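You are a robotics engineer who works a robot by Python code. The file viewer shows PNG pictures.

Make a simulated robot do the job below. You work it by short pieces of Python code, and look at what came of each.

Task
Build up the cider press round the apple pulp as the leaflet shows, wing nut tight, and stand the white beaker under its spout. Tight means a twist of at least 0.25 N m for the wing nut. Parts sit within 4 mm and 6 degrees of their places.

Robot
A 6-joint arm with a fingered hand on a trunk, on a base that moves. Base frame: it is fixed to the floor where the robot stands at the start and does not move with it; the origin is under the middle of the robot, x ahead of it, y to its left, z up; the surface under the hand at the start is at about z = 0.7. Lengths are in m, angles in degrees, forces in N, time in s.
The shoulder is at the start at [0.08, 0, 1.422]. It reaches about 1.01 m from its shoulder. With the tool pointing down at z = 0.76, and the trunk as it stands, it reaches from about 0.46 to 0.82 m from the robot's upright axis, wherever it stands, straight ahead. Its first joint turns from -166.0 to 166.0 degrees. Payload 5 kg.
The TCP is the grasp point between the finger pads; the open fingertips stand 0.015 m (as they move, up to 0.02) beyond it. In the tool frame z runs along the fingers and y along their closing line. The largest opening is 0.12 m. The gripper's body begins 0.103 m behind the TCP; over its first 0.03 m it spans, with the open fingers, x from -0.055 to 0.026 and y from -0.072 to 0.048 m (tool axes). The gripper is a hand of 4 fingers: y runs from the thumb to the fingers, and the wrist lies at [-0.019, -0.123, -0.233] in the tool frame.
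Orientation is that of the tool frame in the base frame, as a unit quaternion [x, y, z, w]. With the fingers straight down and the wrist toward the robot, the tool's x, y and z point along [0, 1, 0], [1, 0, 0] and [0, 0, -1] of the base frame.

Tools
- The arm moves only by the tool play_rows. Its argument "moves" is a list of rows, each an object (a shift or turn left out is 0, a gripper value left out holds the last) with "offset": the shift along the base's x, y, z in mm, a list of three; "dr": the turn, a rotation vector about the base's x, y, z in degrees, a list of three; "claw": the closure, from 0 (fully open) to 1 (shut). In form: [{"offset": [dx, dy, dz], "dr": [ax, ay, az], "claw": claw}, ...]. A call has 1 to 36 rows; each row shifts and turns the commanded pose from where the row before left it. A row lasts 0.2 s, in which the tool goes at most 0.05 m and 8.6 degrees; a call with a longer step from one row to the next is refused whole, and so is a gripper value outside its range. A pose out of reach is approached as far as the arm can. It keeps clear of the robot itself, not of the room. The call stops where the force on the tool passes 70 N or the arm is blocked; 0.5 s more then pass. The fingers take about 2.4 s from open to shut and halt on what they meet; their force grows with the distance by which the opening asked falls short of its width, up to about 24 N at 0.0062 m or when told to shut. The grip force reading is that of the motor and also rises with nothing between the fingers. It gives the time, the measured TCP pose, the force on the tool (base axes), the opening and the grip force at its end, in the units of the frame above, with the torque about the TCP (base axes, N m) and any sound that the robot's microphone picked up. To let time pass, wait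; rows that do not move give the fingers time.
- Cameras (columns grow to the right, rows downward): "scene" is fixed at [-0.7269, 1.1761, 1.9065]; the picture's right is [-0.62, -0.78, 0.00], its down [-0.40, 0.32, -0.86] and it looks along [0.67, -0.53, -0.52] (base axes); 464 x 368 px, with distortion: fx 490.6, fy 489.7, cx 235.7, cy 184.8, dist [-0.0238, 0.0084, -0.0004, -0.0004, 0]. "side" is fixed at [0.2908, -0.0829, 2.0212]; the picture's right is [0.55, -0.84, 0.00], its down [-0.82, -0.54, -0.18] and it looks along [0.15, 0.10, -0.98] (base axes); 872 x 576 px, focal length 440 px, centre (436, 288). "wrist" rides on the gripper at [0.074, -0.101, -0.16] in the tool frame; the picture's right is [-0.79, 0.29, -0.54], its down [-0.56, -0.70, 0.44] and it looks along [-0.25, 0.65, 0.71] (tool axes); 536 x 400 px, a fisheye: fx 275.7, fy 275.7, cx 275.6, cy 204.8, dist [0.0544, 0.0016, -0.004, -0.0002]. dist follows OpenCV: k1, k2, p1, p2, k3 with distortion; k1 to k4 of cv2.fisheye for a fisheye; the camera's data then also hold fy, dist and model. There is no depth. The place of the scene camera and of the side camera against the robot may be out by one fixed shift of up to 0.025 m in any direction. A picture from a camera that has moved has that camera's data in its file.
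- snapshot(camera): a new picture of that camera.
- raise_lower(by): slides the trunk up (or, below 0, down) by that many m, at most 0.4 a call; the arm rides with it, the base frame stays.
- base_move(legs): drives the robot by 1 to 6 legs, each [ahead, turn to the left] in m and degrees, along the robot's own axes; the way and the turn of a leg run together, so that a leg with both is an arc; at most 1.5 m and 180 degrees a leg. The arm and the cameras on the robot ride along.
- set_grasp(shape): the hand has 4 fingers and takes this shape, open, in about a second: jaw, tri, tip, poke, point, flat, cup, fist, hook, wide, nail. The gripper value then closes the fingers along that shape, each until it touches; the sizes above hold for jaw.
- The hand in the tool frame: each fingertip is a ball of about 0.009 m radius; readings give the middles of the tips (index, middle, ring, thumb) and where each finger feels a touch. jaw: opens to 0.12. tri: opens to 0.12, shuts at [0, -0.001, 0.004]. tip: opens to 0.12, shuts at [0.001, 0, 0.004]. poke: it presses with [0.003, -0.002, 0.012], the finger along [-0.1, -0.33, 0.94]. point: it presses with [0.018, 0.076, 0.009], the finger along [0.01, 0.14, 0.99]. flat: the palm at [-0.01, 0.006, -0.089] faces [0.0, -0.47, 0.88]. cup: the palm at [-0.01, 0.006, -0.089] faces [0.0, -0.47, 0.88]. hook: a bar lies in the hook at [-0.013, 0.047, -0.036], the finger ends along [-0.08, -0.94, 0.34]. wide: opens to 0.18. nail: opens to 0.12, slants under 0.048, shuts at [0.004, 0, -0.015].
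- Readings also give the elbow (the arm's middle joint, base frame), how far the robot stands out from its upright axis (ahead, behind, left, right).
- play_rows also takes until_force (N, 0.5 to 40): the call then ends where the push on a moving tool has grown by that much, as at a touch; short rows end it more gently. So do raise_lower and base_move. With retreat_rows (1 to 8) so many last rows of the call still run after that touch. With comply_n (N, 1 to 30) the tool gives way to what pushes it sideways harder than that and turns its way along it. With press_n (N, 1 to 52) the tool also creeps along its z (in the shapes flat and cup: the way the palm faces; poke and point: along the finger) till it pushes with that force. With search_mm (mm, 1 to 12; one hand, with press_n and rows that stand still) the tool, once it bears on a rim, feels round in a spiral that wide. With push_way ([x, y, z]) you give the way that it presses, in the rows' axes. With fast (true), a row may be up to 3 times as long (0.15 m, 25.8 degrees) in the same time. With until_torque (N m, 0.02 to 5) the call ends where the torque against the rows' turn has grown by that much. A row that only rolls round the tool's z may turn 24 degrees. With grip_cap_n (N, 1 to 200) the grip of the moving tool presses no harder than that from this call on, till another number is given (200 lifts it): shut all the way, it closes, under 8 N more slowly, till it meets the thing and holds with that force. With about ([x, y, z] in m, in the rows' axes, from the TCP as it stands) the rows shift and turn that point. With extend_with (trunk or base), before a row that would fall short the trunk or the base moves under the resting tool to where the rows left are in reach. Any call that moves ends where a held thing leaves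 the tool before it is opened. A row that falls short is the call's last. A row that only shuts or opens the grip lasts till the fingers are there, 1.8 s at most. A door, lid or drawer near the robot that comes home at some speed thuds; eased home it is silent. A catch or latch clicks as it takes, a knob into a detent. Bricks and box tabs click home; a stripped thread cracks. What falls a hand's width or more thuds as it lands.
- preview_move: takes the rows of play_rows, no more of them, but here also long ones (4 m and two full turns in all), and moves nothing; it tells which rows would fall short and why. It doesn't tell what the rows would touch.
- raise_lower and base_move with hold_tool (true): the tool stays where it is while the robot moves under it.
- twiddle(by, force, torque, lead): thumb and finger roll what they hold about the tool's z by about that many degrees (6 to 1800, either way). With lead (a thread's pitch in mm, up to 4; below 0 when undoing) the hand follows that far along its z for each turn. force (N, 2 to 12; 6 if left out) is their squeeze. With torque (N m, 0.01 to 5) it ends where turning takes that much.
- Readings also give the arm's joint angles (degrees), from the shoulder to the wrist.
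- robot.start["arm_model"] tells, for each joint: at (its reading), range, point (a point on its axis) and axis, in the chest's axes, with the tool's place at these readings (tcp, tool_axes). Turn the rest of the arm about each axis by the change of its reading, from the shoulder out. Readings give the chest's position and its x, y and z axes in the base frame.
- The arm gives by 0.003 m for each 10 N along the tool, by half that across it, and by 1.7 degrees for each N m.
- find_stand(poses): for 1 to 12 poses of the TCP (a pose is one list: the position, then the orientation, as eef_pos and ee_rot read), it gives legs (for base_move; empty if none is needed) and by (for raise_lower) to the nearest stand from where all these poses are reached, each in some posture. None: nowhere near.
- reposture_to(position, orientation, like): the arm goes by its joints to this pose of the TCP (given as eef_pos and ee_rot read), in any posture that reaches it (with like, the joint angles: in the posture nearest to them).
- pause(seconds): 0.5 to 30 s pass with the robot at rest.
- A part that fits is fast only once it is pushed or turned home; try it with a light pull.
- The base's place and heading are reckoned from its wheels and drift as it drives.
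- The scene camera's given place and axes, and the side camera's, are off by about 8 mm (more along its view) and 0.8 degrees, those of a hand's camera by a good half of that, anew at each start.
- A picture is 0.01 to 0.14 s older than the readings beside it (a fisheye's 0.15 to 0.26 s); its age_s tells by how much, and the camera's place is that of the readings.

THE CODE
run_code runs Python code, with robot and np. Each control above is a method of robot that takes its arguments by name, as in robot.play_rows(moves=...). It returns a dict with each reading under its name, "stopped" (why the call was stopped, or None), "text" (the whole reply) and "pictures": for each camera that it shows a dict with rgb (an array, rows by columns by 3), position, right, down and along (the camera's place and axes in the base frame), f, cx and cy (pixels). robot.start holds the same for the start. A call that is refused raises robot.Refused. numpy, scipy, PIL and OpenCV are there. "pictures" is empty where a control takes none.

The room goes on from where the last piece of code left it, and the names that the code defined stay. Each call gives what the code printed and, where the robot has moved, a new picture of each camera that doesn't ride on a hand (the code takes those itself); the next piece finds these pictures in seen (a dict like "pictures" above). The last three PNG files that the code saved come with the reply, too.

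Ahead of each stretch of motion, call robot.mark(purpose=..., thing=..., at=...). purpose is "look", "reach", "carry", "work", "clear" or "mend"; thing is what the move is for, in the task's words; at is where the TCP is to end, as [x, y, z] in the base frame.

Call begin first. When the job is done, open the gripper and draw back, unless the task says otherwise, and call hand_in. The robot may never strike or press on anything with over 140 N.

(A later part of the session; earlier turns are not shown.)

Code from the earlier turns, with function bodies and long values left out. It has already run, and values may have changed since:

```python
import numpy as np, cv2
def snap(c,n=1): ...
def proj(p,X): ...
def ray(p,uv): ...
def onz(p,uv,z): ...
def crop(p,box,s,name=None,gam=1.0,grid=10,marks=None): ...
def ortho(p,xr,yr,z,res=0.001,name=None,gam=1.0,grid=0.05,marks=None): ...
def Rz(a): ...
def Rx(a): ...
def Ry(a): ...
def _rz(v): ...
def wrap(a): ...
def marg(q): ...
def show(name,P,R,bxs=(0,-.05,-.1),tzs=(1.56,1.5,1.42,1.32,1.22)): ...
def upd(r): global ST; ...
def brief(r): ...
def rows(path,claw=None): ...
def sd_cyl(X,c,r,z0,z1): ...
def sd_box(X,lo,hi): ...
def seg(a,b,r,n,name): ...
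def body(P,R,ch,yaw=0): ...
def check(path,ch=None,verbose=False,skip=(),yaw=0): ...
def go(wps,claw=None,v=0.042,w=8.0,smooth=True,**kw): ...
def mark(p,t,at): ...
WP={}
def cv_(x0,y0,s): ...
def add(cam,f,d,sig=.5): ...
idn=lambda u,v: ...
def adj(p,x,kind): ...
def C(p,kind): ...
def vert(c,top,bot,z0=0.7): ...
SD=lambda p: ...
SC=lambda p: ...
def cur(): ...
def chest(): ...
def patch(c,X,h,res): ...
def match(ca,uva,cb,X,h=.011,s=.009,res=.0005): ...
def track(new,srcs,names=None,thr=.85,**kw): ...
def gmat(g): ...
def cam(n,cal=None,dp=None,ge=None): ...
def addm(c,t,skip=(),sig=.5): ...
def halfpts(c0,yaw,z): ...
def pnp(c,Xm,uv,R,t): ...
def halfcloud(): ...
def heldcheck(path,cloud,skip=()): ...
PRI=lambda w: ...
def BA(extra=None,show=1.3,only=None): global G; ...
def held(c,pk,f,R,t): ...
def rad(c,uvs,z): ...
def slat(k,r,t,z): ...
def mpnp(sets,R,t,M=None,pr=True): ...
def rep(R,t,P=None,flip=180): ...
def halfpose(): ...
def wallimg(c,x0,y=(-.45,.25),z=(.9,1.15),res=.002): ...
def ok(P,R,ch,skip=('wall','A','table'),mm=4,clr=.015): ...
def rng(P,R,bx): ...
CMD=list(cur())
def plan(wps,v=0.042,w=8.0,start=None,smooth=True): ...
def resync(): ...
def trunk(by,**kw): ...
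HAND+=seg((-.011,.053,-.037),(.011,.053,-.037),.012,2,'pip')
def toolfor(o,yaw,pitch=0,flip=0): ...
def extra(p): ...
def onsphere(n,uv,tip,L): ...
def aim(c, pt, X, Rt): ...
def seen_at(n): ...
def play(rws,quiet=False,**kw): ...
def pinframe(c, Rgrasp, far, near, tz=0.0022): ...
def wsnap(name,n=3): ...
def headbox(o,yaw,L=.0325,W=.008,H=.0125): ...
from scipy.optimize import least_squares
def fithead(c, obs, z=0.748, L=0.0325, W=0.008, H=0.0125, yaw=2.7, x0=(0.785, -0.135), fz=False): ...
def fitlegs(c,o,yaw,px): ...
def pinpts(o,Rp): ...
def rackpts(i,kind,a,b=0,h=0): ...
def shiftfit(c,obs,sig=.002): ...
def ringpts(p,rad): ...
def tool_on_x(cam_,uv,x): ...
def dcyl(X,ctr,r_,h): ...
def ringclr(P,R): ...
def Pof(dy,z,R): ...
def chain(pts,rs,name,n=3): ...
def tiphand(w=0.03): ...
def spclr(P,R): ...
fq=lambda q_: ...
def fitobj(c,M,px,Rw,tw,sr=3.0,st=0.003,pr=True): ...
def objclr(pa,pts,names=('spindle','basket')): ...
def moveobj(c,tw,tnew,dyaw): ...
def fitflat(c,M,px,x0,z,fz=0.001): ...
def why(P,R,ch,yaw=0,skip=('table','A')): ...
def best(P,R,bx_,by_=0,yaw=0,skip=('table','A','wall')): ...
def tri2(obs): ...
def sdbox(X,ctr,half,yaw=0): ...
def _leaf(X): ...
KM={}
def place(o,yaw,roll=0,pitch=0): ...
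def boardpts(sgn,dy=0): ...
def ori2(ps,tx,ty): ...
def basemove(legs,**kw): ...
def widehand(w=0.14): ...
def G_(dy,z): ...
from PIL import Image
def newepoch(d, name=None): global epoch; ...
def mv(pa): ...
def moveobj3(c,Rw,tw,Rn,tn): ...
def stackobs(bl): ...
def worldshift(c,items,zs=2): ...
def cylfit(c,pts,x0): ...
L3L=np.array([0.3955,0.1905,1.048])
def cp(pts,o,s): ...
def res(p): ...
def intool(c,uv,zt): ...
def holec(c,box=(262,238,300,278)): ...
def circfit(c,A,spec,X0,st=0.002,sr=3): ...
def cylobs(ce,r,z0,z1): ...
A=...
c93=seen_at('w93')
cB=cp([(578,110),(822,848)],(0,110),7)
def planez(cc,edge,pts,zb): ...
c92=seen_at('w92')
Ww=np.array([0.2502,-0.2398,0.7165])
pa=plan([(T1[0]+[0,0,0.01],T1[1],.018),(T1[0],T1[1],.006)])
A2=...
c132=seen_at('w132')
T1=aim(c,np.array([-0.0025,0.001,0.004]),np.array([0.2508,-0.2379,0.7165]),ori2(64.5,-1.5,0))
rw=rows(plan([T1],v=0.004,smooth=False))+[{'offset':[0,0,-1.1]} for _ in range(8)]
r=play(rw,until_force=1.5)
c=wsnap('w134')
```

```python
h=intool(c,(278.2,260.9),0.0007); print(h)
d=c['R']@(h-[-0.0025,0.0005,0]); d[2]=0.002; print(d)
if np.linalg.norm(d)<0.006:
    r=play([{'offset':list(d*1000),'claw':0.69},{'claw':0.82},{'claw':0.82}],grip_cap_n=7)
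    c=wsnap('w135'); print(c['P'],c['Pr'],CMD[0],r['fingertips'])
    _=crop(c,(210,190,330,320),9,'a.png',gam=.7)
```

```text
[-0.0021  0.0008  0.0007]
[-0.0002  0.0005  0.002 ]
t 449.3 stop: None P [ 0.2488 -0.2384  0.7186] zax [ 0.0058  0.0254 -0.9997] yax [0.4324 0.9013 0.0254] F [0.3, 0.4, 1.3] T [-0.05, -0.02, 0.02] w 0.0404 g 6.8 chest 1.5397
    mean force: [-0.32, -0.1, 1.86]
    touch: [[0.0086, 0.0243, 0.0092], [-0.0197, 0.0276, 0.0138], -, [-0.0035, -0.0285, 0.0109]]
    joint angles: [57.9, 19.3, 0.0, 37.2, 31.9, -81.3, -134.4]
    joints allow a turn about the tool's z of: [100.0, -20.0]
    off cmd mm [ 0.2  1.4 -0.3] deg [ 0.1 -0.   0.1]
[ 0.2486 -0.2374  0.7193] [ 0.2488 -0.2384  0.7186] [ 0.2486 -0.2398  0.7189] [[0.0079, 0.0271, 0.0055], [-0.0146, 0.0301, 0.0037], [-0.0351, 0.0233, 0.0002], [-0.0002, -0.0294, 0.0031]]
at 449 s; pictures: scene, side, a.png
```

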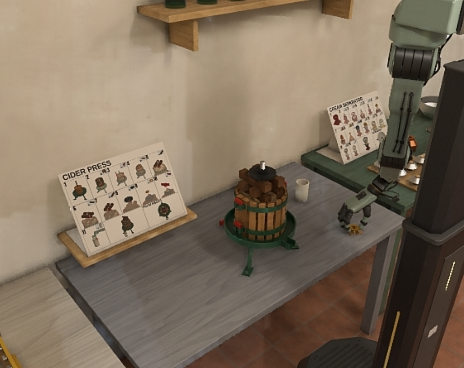

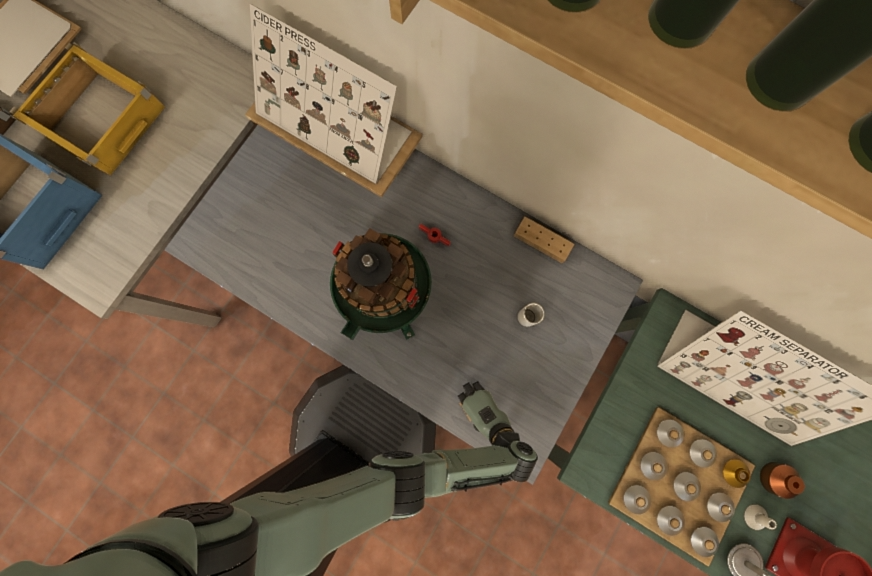

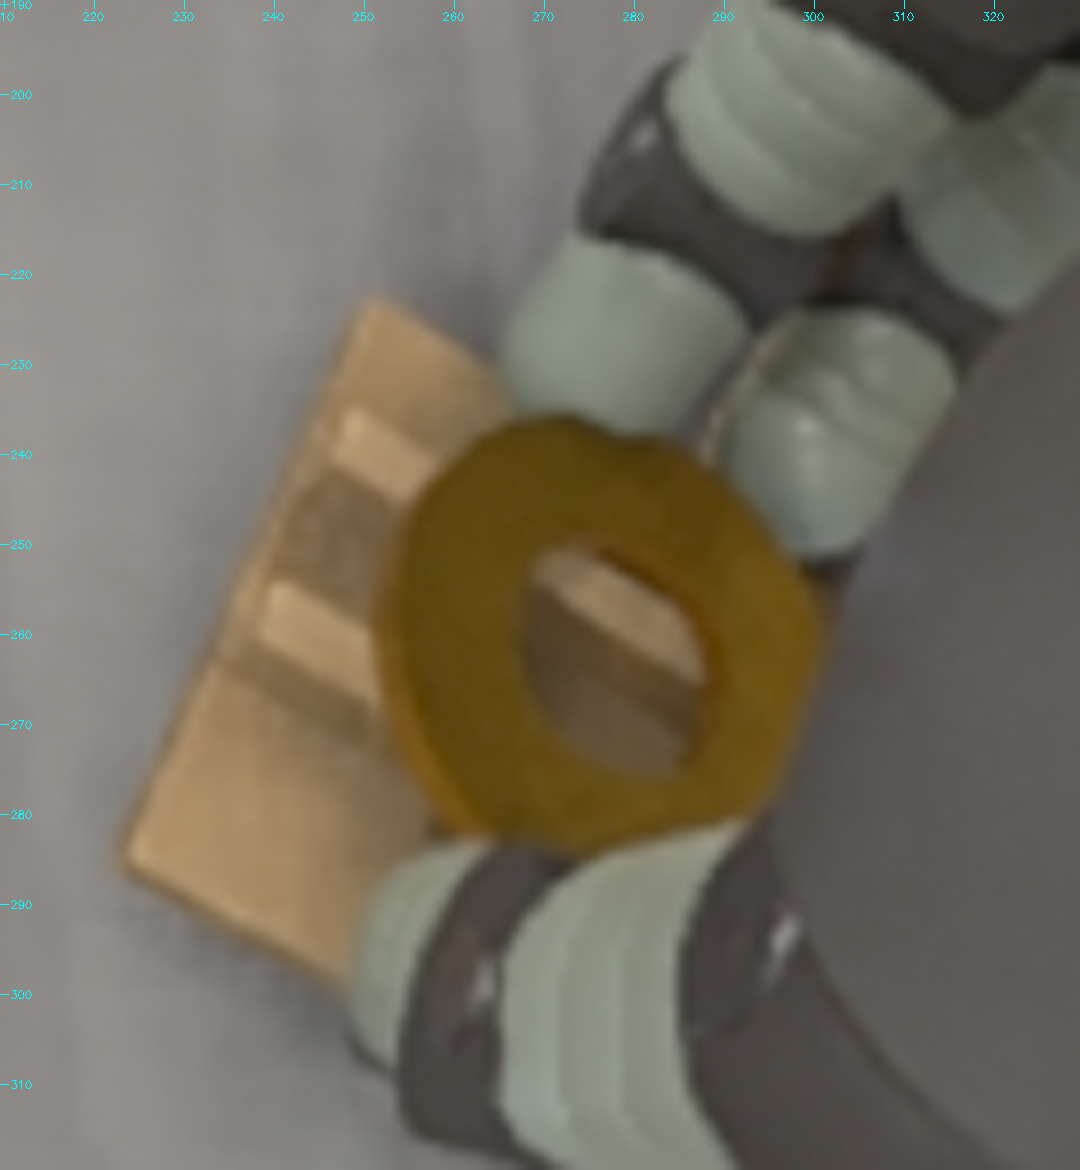

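```python
mark('carry','washer',[0.3956,0.1595,1.08])
r=play([{'offset':[0,0,1.0]},{'offset':[0,0,1.0]},{'offset':[0,0,1.5]},{'offset':[0,0,2.0]},{}])
c=wsnap('w136'); print(c['P'],c['Pr'],CMD[0],r['fingertips'])
_=crop(c,(210,190,330,320),9,'a.png',gam=.7)
```

```text
t 450.5 stop: None P [ 0.2492 -0.2381  0.7221] zax [ 0.0058  0.0254 -0.9997] yax [0.4324 0.9013 0.0254] F [0.5, -0.5, 0.1] T [0.02, 0.0, 0.01] w 0.0395 g 4.8 chest 1.5397
    touch: [[0.0059, 0.0199, 0.005], [-0.0121, 0.0214, 0.0039], -, [-0.0005, -0.0203, 0.0031]]
    joint angles: [57.9, 18.6, 0.0, 39.0, 31.8, -82.2, -133.8]
    joints allow a turn about the tool's z of: [100.0, -20.0]
    off cmd mm [ 0.6  1.7 -2.3] deg [ 0.1 -0.   0.1]
[ 0.2495 -0.2376  0.7218] [ 0.2492 -0.2381  0.7221] [ 0.2486 -0.2398  0.7244] [[0.0079, 0.0271, 0.0055], [-0.0142, 0.029, 0.0044], [-0.0345, 0.0235, -0.0009], [0.0004, -0.0278, 0.0027]]
at 451 s; pictures: scene, side, a.png
```

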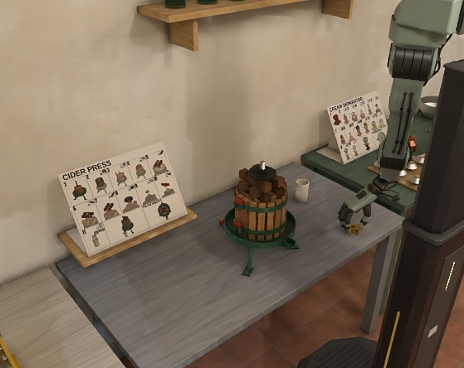

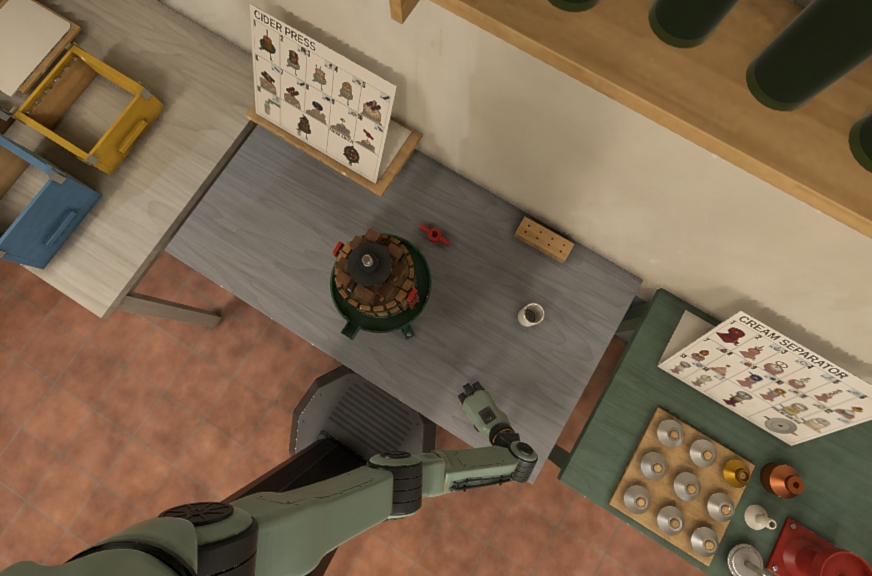

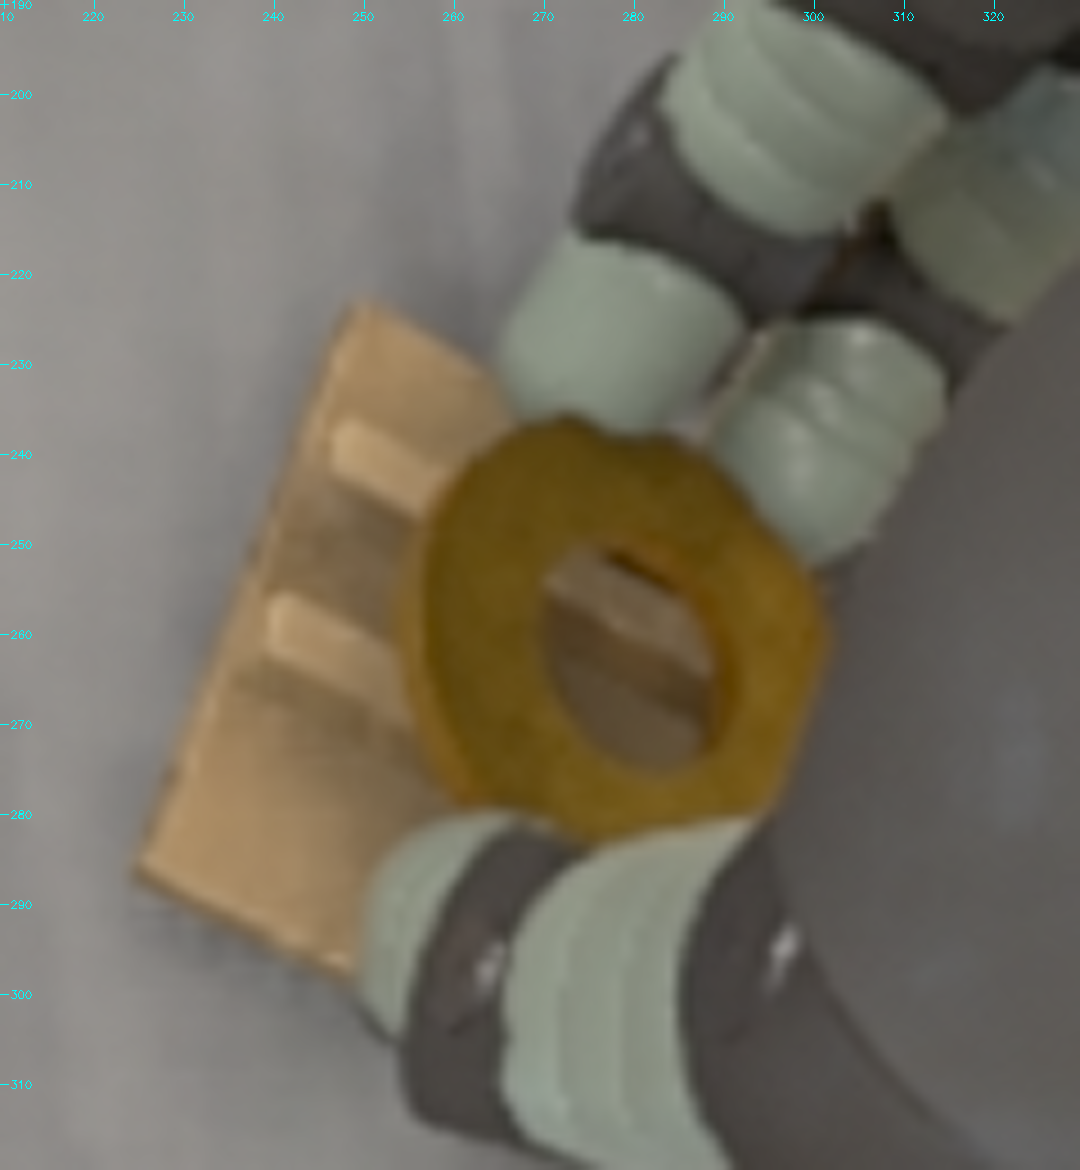

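```python
HAND[:]=widehand(0.04)
P0,R0_=CMD[0].copy(),CMD[1].copy(); Rt=ori2(10,-1.5,0)
wp=np.array([-0.0035,0.0,0.0035])
Ph=np.array([0.394,0.1605,1.099+0.03])-Rt@wp
pa=plan([(P0+[0.003,0,0.04],R0_,.02),((0.35,-0.12,0.97),ori2(42,-1.5,0)),((0.40,0.08,1.135),ori2(14,-1.5,0)),(Ph+[0,-0.004,0.002],Rt,.03),(Ph,Rt,.003)])
check(pa); pv=robot.preview_move(moves=rows(pa))['text']; print(pv[:40])
if 'every row' in pv:
    r=play(rows(pa)+[{}],grip_cap_n=9)
    c=wsnap('w137'); print(c['P'],c['Pr'],CMD[0],r['fingertips'])
    _=crop(c,(200,200,330,330),9,'a.png',gam=.6)
```

```text
rows 21 joint margin (np.float64(9.2), 16, array([  -6.,    0.,    0.,  138.,    5., -100.,   -5.])) elbow (np.float64(0.079), np.float64(0.0), 12) {'spindle': (0.026, 'middle', 21), 'table': (0.01, 'middle', 0), 'plate': (0.045, 'middle', 21)}
every row is in reach
fingertips at the 
t 455.2 stop: None P [0.3933 0.1663 1.133 ] zax [ 0.0294  0.004  -0.9996] yax [0.9841 0.1754 0.0297] F [0.7, -1.0, -1.0] T [0.0, -0.01, -0.01] w 0.0353 g 6.3 chest 1.5397
    touch: [[0.0063, 0.0199, 0.0053], [-0.0129, 0.0215, 0.005], -, [0.0004, -0.0196, 0.0042]]
    joint angles: [-23.0, 2.3, 0.0, 135.8, -8.0, -99.9, 8.5]
    joints allow a turn about the tool's z of: [40.0, -70.0]
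    off cmd mm [0.  2.4 0.5] deg [-0.  -0.2  0.1]
[0.3938 0.1668 1.1325] [0.3933 0.1663 1.133 ] [0.3933 0.1639 1.1325] [[0.0084, 0.0262, 0.005], [-0.0143, 0.0276, 0.0048], [-0.0355, 0.022, -0.0004], [0.0012, -0.0283, 0.0029]]
at 455 s; pictures: scene, side, a.png
```

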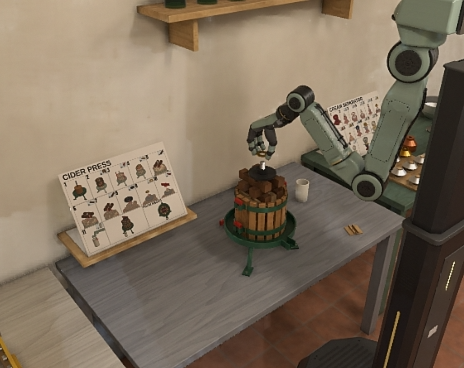

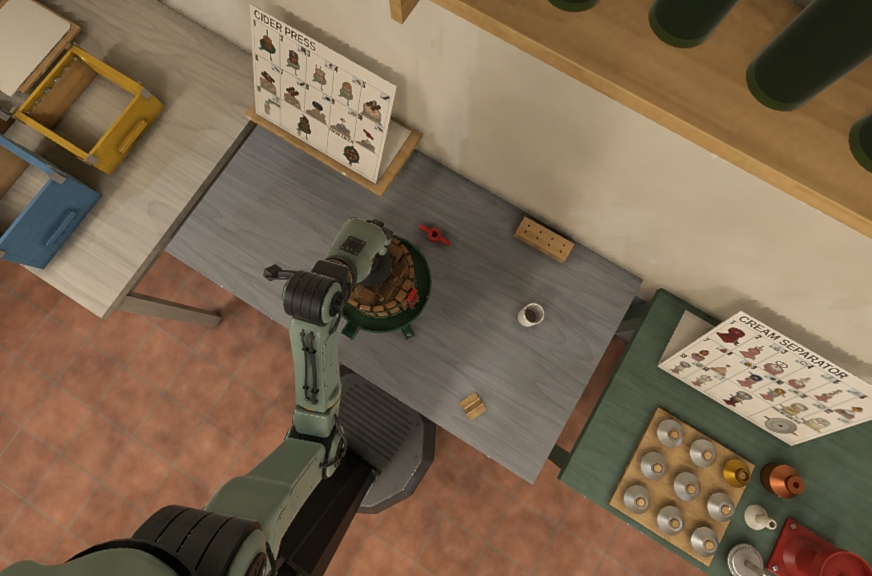

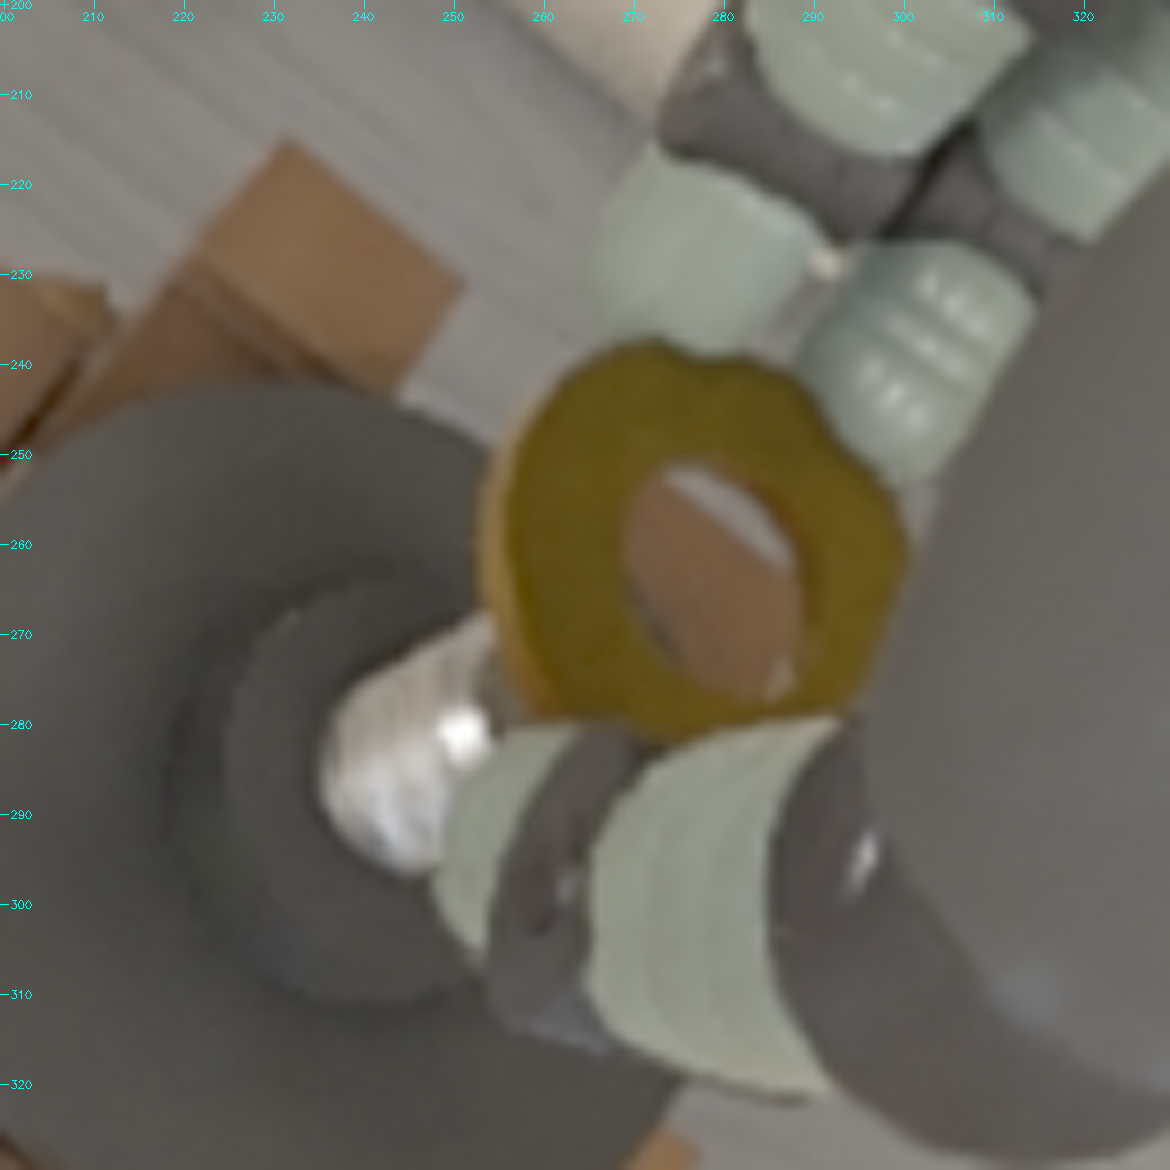

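```python
o_=(200,200)
A={'sp':cp([(355,685),(325,745),(320,790),(345,838),(400,872),(432,872)],o_,9),'rim':cp([(100,420),(260,381),(420,405),(0,505)],o_,9),'rimb':cp([(680,1090),(622,1165),(0,1135)],o_,9),'hub':cp([(390,572),(290,600),(232,700),(226,800),(260,900),(330,965)],o_,9)}
PSPEC={'sp':(0,0.0092),'rim':(-0.017,0.05),'rimb':(-0.024,0.05),'hub':(0,0.0212)}
oH,RH=circfit(c,A,PSPEC,np.array([0.3945,0.161,1.072]),st=0.002,sr=0.3)
B={'out':cp([(650,338),(560,385),(512,480),(512,580),(550,680),(908,545),(790,375)],o_,9),'outb':cp([(477,520),(490,630),(530,705)],o_,9),'hole':cp([(690,462),(770,485),(818,570),(805,670),(755,700),(680,675),(625,570),(640,490)],o_,9)}
WSPEC={'out':(0,0.022),'outb':(-0.003,0.022),'hole':(0,0.0107)}
oW,RW=circfit(c,B,WSPEC,c['P']+c['R']@np.array([-0.0035,0.0,0.003]),st=0.0008,sr=8)
print(c['R'].T@(oW-c['P']),oH-oW)
pL={'FL':tuple(cp((288,137),o_,9)),'FR':tuple(cp((468,283),o_,9))}; print([onz(c,u,1.048)-(Rz(2)@KM[k]+L3L) for k,u in pL.items()])
```

```text
circ [0.3913 0.1608 1.0756] tilt [-1.  -0.5] [ 2.   0.8  1.3  1.   0.6  0.3 -0.3 -0.1  0.7 -1.3  1.5  0.3 -1.3  0.8  0.6 -0.7 -0.6  0.4  0.5]
circ [0.3959 0.1616 1.1295] tilt [3.3 0.8] [-0.2 -0.3 -0.2 -0.3 -0.7 -0.   0.2  0.8  0.7  0.  -0.3  0.2 -0.2 -0.1 -0.1 -0.1 -0.3 -0. ]
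[-0.0055  0.001   0.003 ] [-0.0046 -0.0008 -0.0539]
[array([[-0.0014,  0.0021,  0.    ]]), array([[-0.001 ,  0.0031,  0.    ]])]
at 455 s; pictures: none, as the robot has not moved
```

```python
T1=moveobj3(c,np.eye(3),oW,Ry(-0.5)@Rx(-2.5),oW+[-0.0031,-0.001,-0.02])
rw=rows(plan([T1],v=0.007,smooth=False))+[{'offset':[0,0,-3]} for _ in range(6)]+[{}]
r=play(rw,until_force=2.0)
c=wsnap('w138'); print(c['P'],c['Pr'],CMD[0],r['fingertips'])
_=crop(c,(200,200,330,330),9,'a.png',gam=.6)
```

```text
t 457.6 stop: stopped in row 8: the force on the tool changed by as much as was asked; the commanded pose now lies on the row's line, as far along as the tool got P [0.3906 0.1652 1.0995] zax [ 0.0377 -0.0421 -0.9984] yax [0.9837 0.1776 0.0297] F [1.3, 0.3, -0.4] T [-0.01, 0.01, 0.0] w 0.0361 g 7.8 chest 1.5397
    touch: [[0.0057, 0.0202, 0.0056], [-0.0123, 0.0213, 0.0054], -, [-0.0016, -0.02, 0.0021]]
    joint angles: [-25.0, -1.1, 0.0, 133.0, -11.3, -94.4, 9.0]
    joints allow a turn about the tool's z of: [50.0, -70.0]
    stopped in row 8: the force on the tool changed by as much as was asked; the commanded pose now lies on the row's line, as far along as the tool got
    off cmd mm [0. 0. 0.] deg [0. 0. 0.]
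[0.3899 0.1664 1.1004] [0.3906 0.1652 1.0995] [0.3906 0.1652 1.0995] [[0.0084, 0.0262, 0.005], [-0.0143, 0.0276, 0.0048], [-0.0355, 0.022, -0.0004], [0.0012, -0.0283, 0.0029]]
at 458 s; pictures: scene, side, a.png
```

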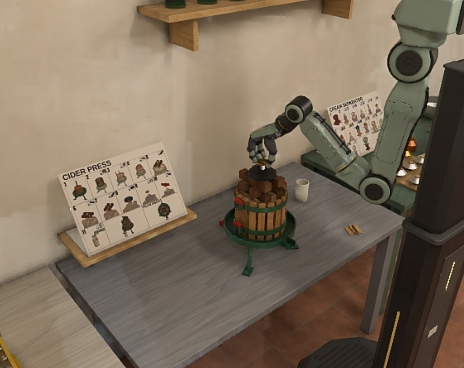

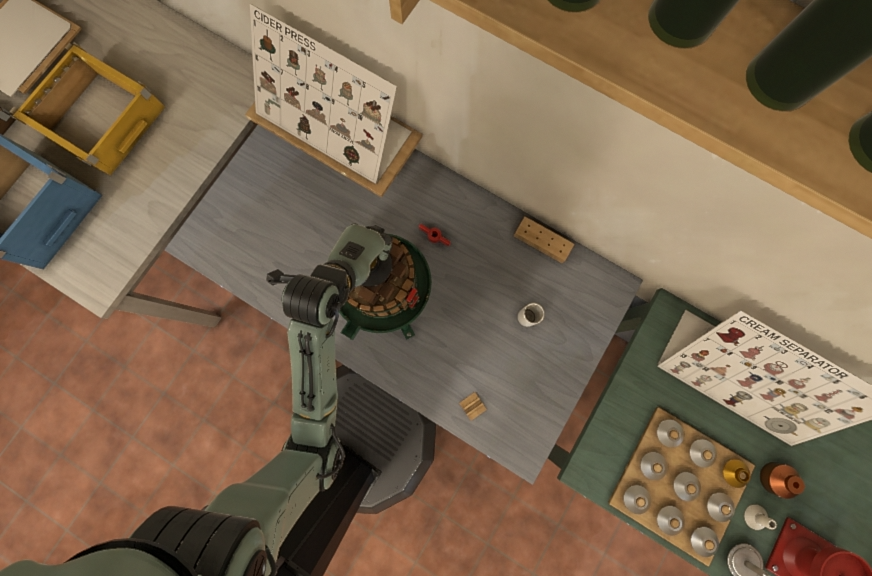

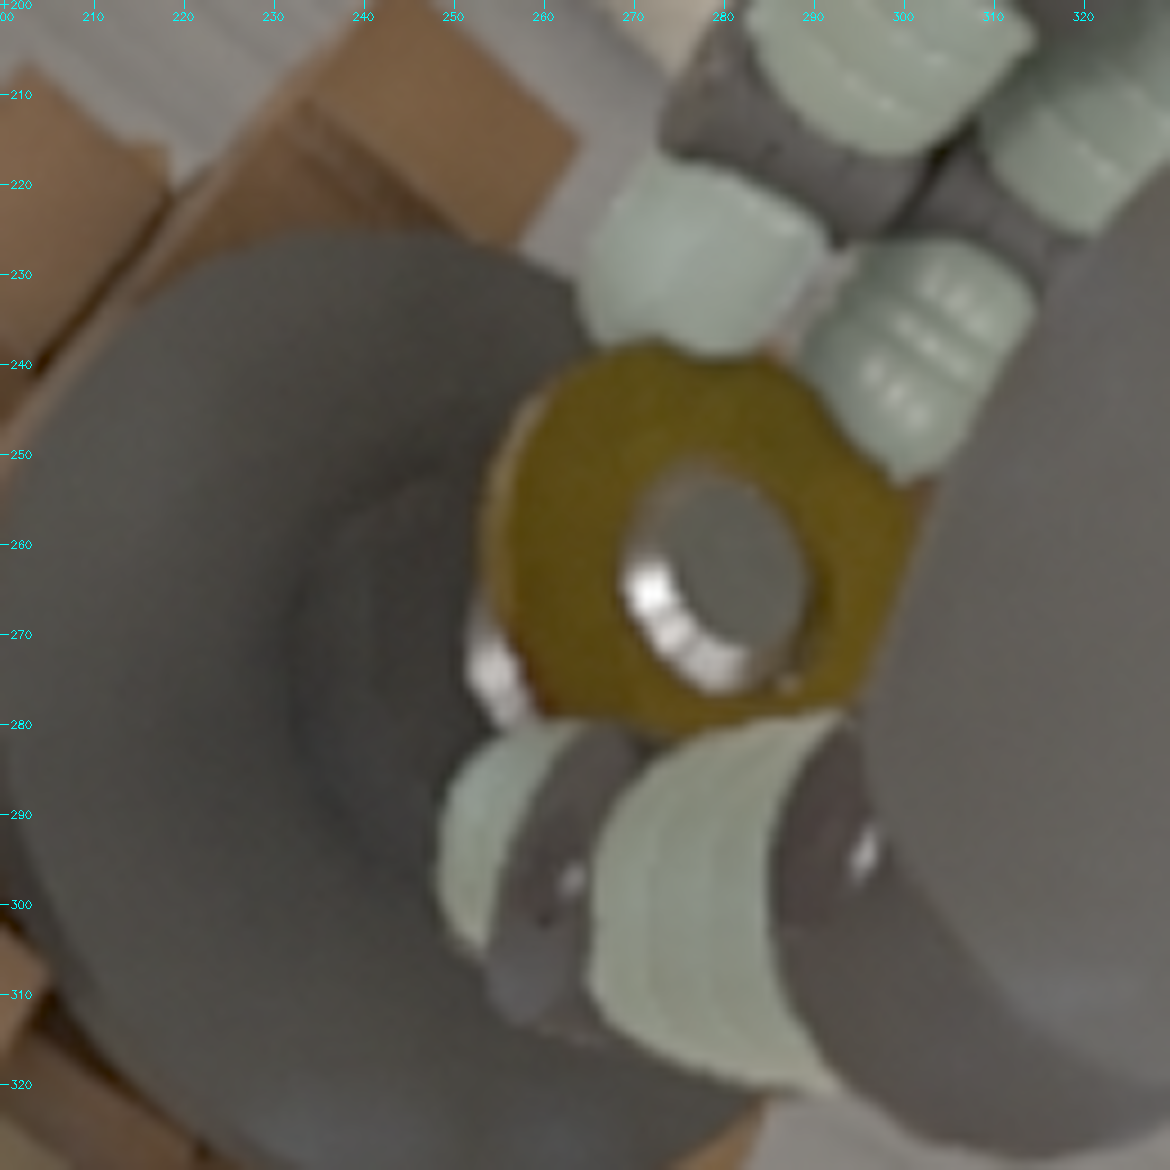

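```python
rw=[{'offset':[0.9,0,-1.5]}]+[{'offset':[0,0,-3]} for _ in range(5)]+[{'offset':[0,0,-1.2]} for _ in range(8)]
r=play(rw,until_force=2.8)
c=wsnap('w139'); print(c['P'],c['Pr'],CMD[0],r['fingertips'])
_=crop(c,(200,200,330,330),9,'a.png',gam=.6)
_=crop(SC(snap('scene',6)),(235,135,295,195),14,'b.png',gam=.7)
```

```text
t 461.0 stop: stopped in row 14: the force on the tool changed by as much as was asked; the commanded pose now lies on the row's line, as far along as the tool got P [0.3907 0.1646 1.077 ] zax [ 0.039  -0.0406 -0.9984] yax [0.9836 0.1776 0.0312] F [-0.9, 0.7, 0.1] T [0.01, -0.01, 0.0] w 0.036 g 7.5 chest 1.5397
    touch: [[0.0056, 0.0202, 0.0059], [-0.0133, 0.0216, 0.0046], -, [-0.0009, -0.0191, 0.0038]]
    joint angles: [-24.9, -3.1, 0.0, 130.4, -11.2, -89.9, 9.9]
    joints allow a turn about the tool's z of: [60.0, -80.0]
    stopped in row 14: the force on the tool changed by as much as was asked; the commanded pose now lies on the row's line, as far along as the tool got
    off cmd mm [0. 0. 0.] deg [0. 0. 0.]
[0.39  0.165 1.076] [0.3907 0.1646 1.077 ] [0.3907 0.1646 1.077 ] [[0.0084, 0.0262, 0.005], [-0.0149, 0.0283, 0.0045], [-0.0355, 0.022, -0.0004], [-0.0004, -0.0274, 0.0032]]
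at 461 s; pictures: scene, side, a.png, b.png
```

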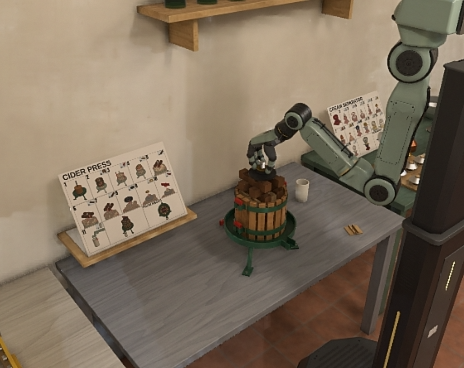

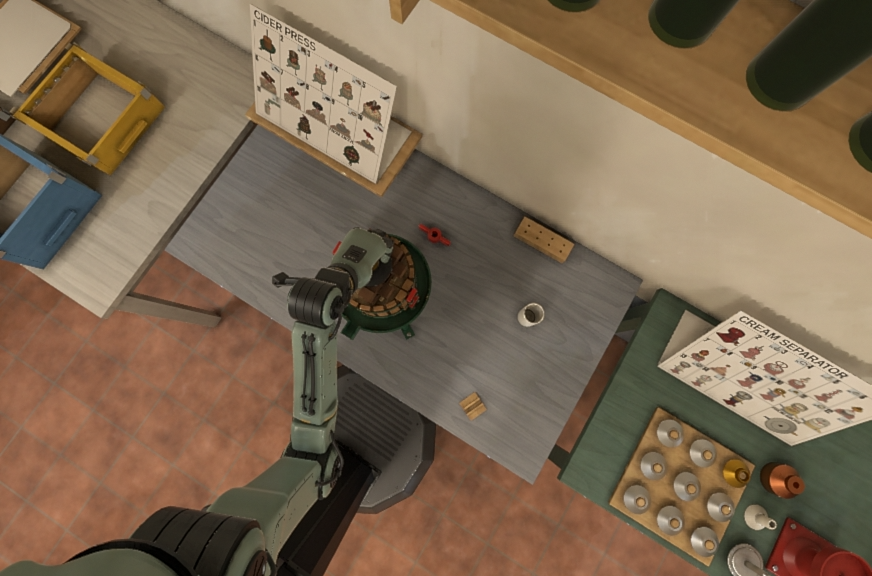

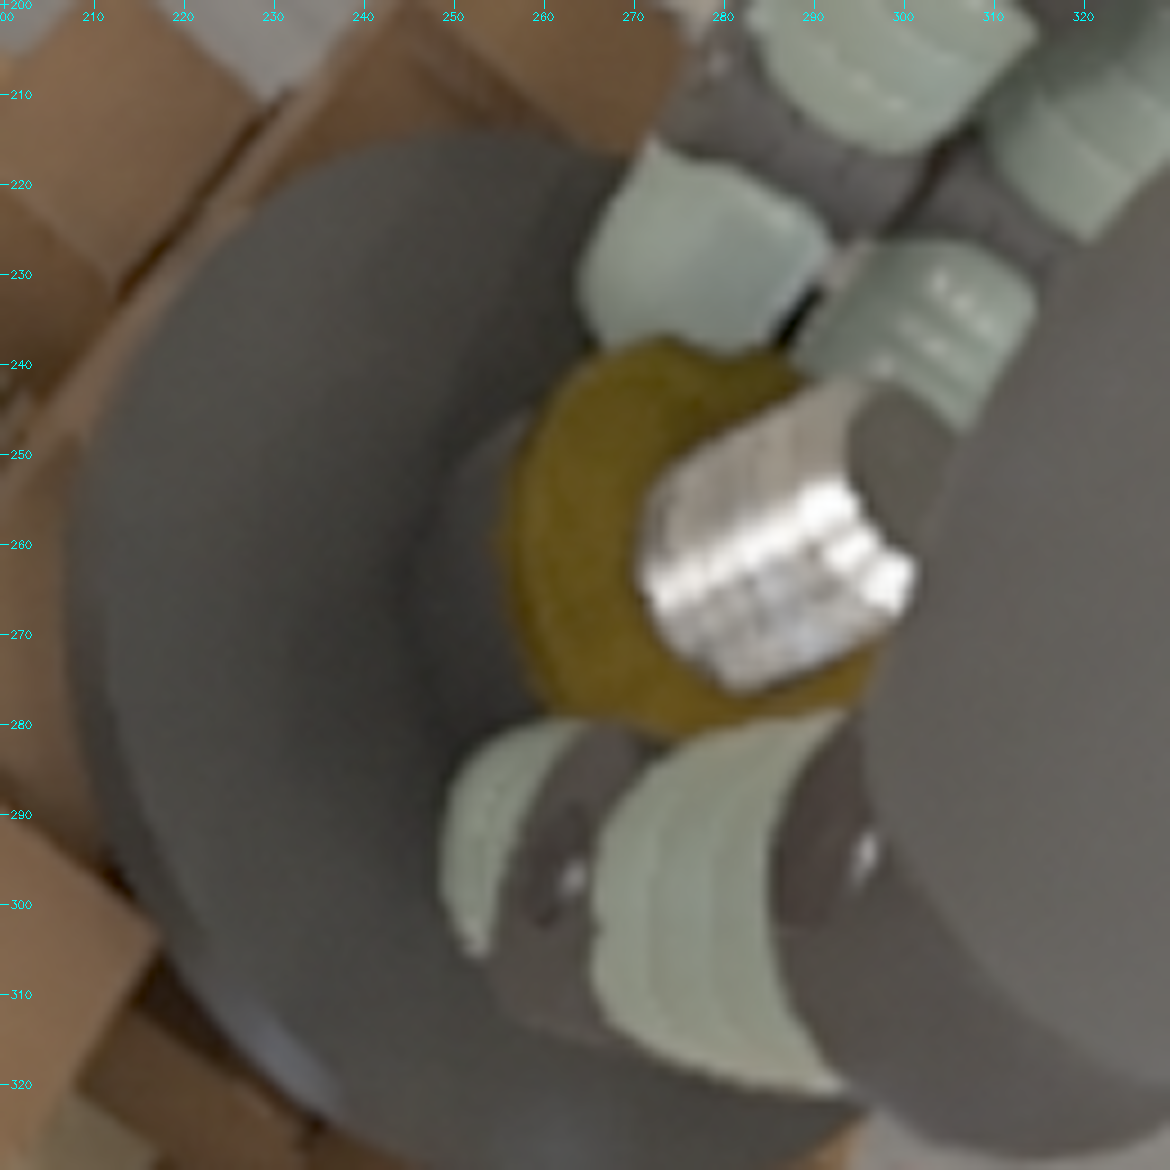

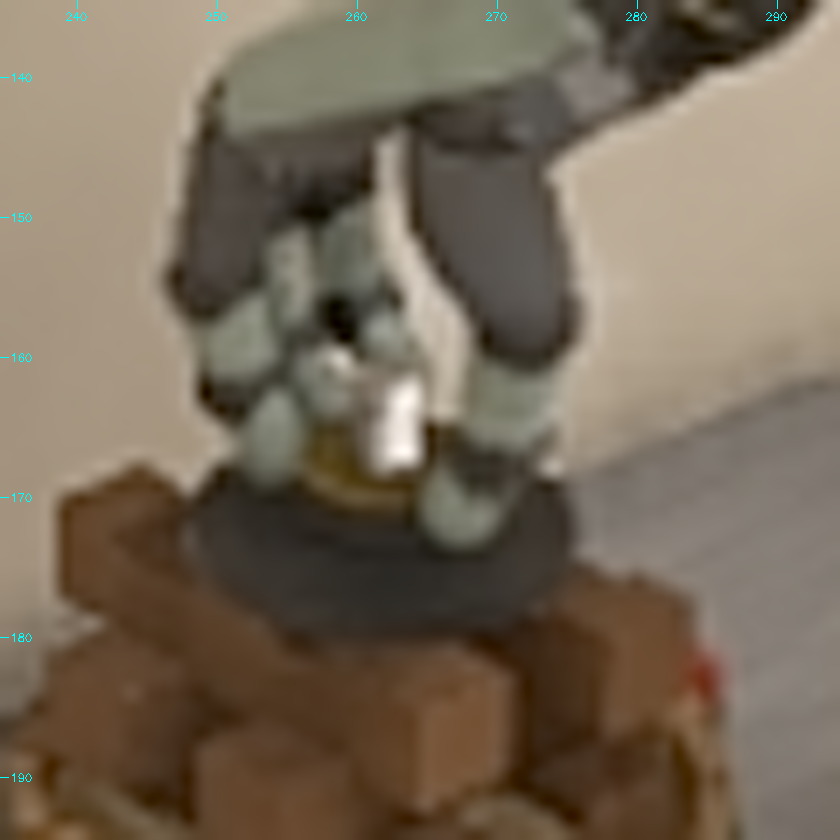

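```python
_=crop(seen_at('w99'),(60,240,200,400),7,'a.png',gam=.7)
S_c=SD(snap('side',10)); _=ortho(S_c,(0.55,0.69),(0.06,0.20),0.72,0.00017,'b.png',.7,0.02)
W0=np.array([0.6167,0.1324,0.72]); L_=[]
for n in WP:
    try:
        cc=seen_at(n); u=proj(cc,W0)[0]; dd=W0-cc['position']
        if 20<u[0]<516 and 20<u[1]<380 and dd@cc['along']>0: L_.append((round(float(np.linalg.norm(dd)),3),n,np.round(u).tolist(),round(np.degrees(np.arcsin(-dd[2]/np.linalg.norm(dd)))),round(np.degrees(np.arctan2(dd[1],dd[0])))))
    except Exception as e: pass
for t in sorted(L_,key=lambda t:t[0])[:22]: print(t)
```

```text
(0.162, 'w99', [117.0, 344.0], 83, 124)
(0.194, 'w98', [102.0, 371.0], 84, 149)
(0.212, 'w97', [115.0, 337.0], 79, 118)
(0.344, 'w21', [23.0, 317.0], 47, 94)
(0.367, 'w13', [109.0, 335.0], 83, 9)
(0.388, 'w67', [309.0, 110.0], 28, 67)
(0.388, 'w68', [309.0, 111.0], 28, 67)
(0.388, 'w69', [309.0, 110.0], 28, 67)
(0.416, 'w66', [288.0, 134.0], 34, 67)
(0.423, 'w87', [241.0, 67.0], 25, 21)
(0.424, 'w88', [243.0, 66.0], 25, 21)
(0.445, 'w89', [234.0, 89.0], 30, 22)
(0.462, 'w86', [227.0, 109.0], 34, 22)
(0.476, 'w1', [97.0, 355.0], 87, 101)
(0.476, 'w39', [260.0, 185.0], 46, 16)
(0.476, 'w40', [259.0, 185.0], 46, 16)
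(0.48, 'w70', [258.0, 172.0], 44, 67)
(0.482, 'w19', [247.0, 231.0], 62, -29)
(0.485, 'w20', [248.0, 225.0], 62, -28)
(0.486, 'w57', [217.0, 171.0], 20, -44)
(0.487, 'w41', [239.0, 187.0], 46, 22)
(0.499, 'w38', [258.0, 196.0], 48, 16)
at 461 s; pictures: a.png, b.png
```

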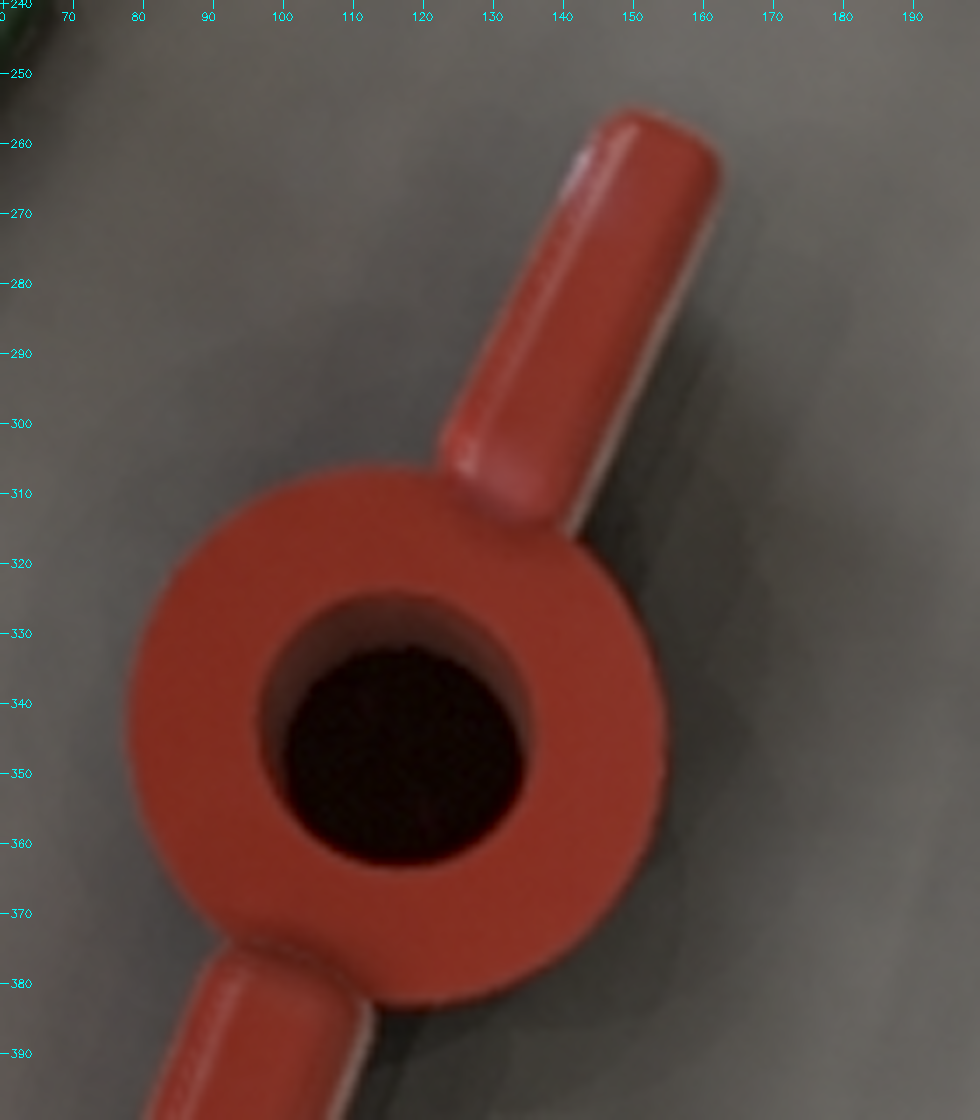

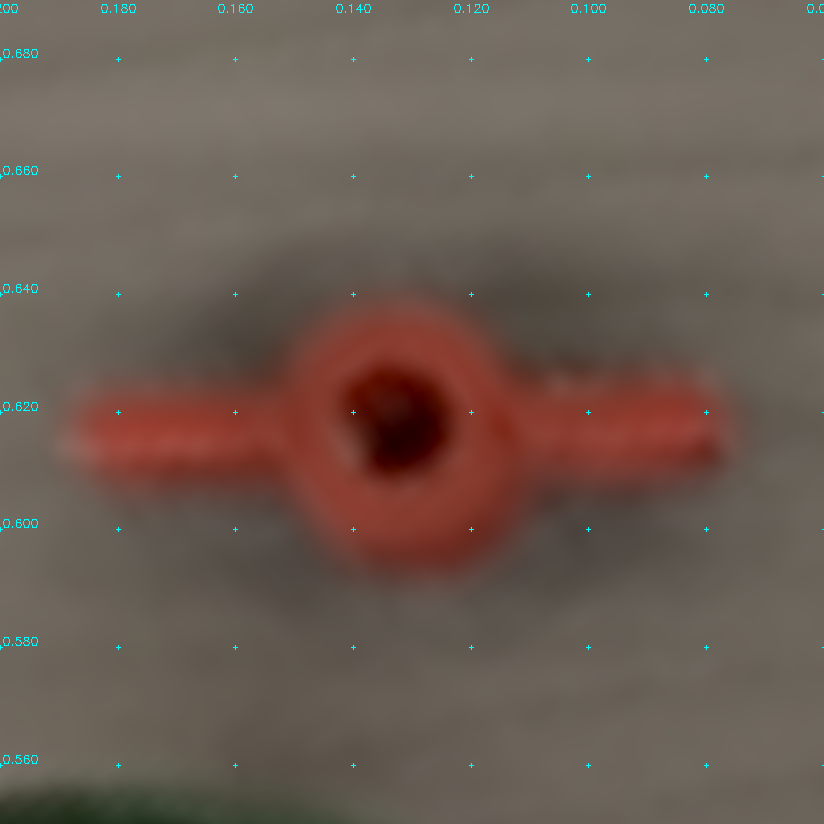

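```python
ims=[]
for n in ('w67','w66','w87','w89','w86','w39'):
    cc=seen_at(n); u=proj(cc,W0)[0].astype(int); ims.append(crop(cc,(u[0]-45,max(0,u[1]-35),u[0]+45,max(0,u[1]-35)+70),5,None,gam=.7))
Image.fromarray(np.vstack([np.hstack(ims[:3]),np.hstack(ims[3:])])).save('a.png')
for n in ('w101','w104'):
    cc=seen_at(n); u=proj(cc,[0.3956,0.1595,1.07])[0].astype(int); crop(cc,(u[0]-45,u[1]-45,u[0]+45,u[1]+45),10,n+'.png',gam=1.3)
```

```text
at 461 s; pictures: a.png, w101.png, w104.png
```

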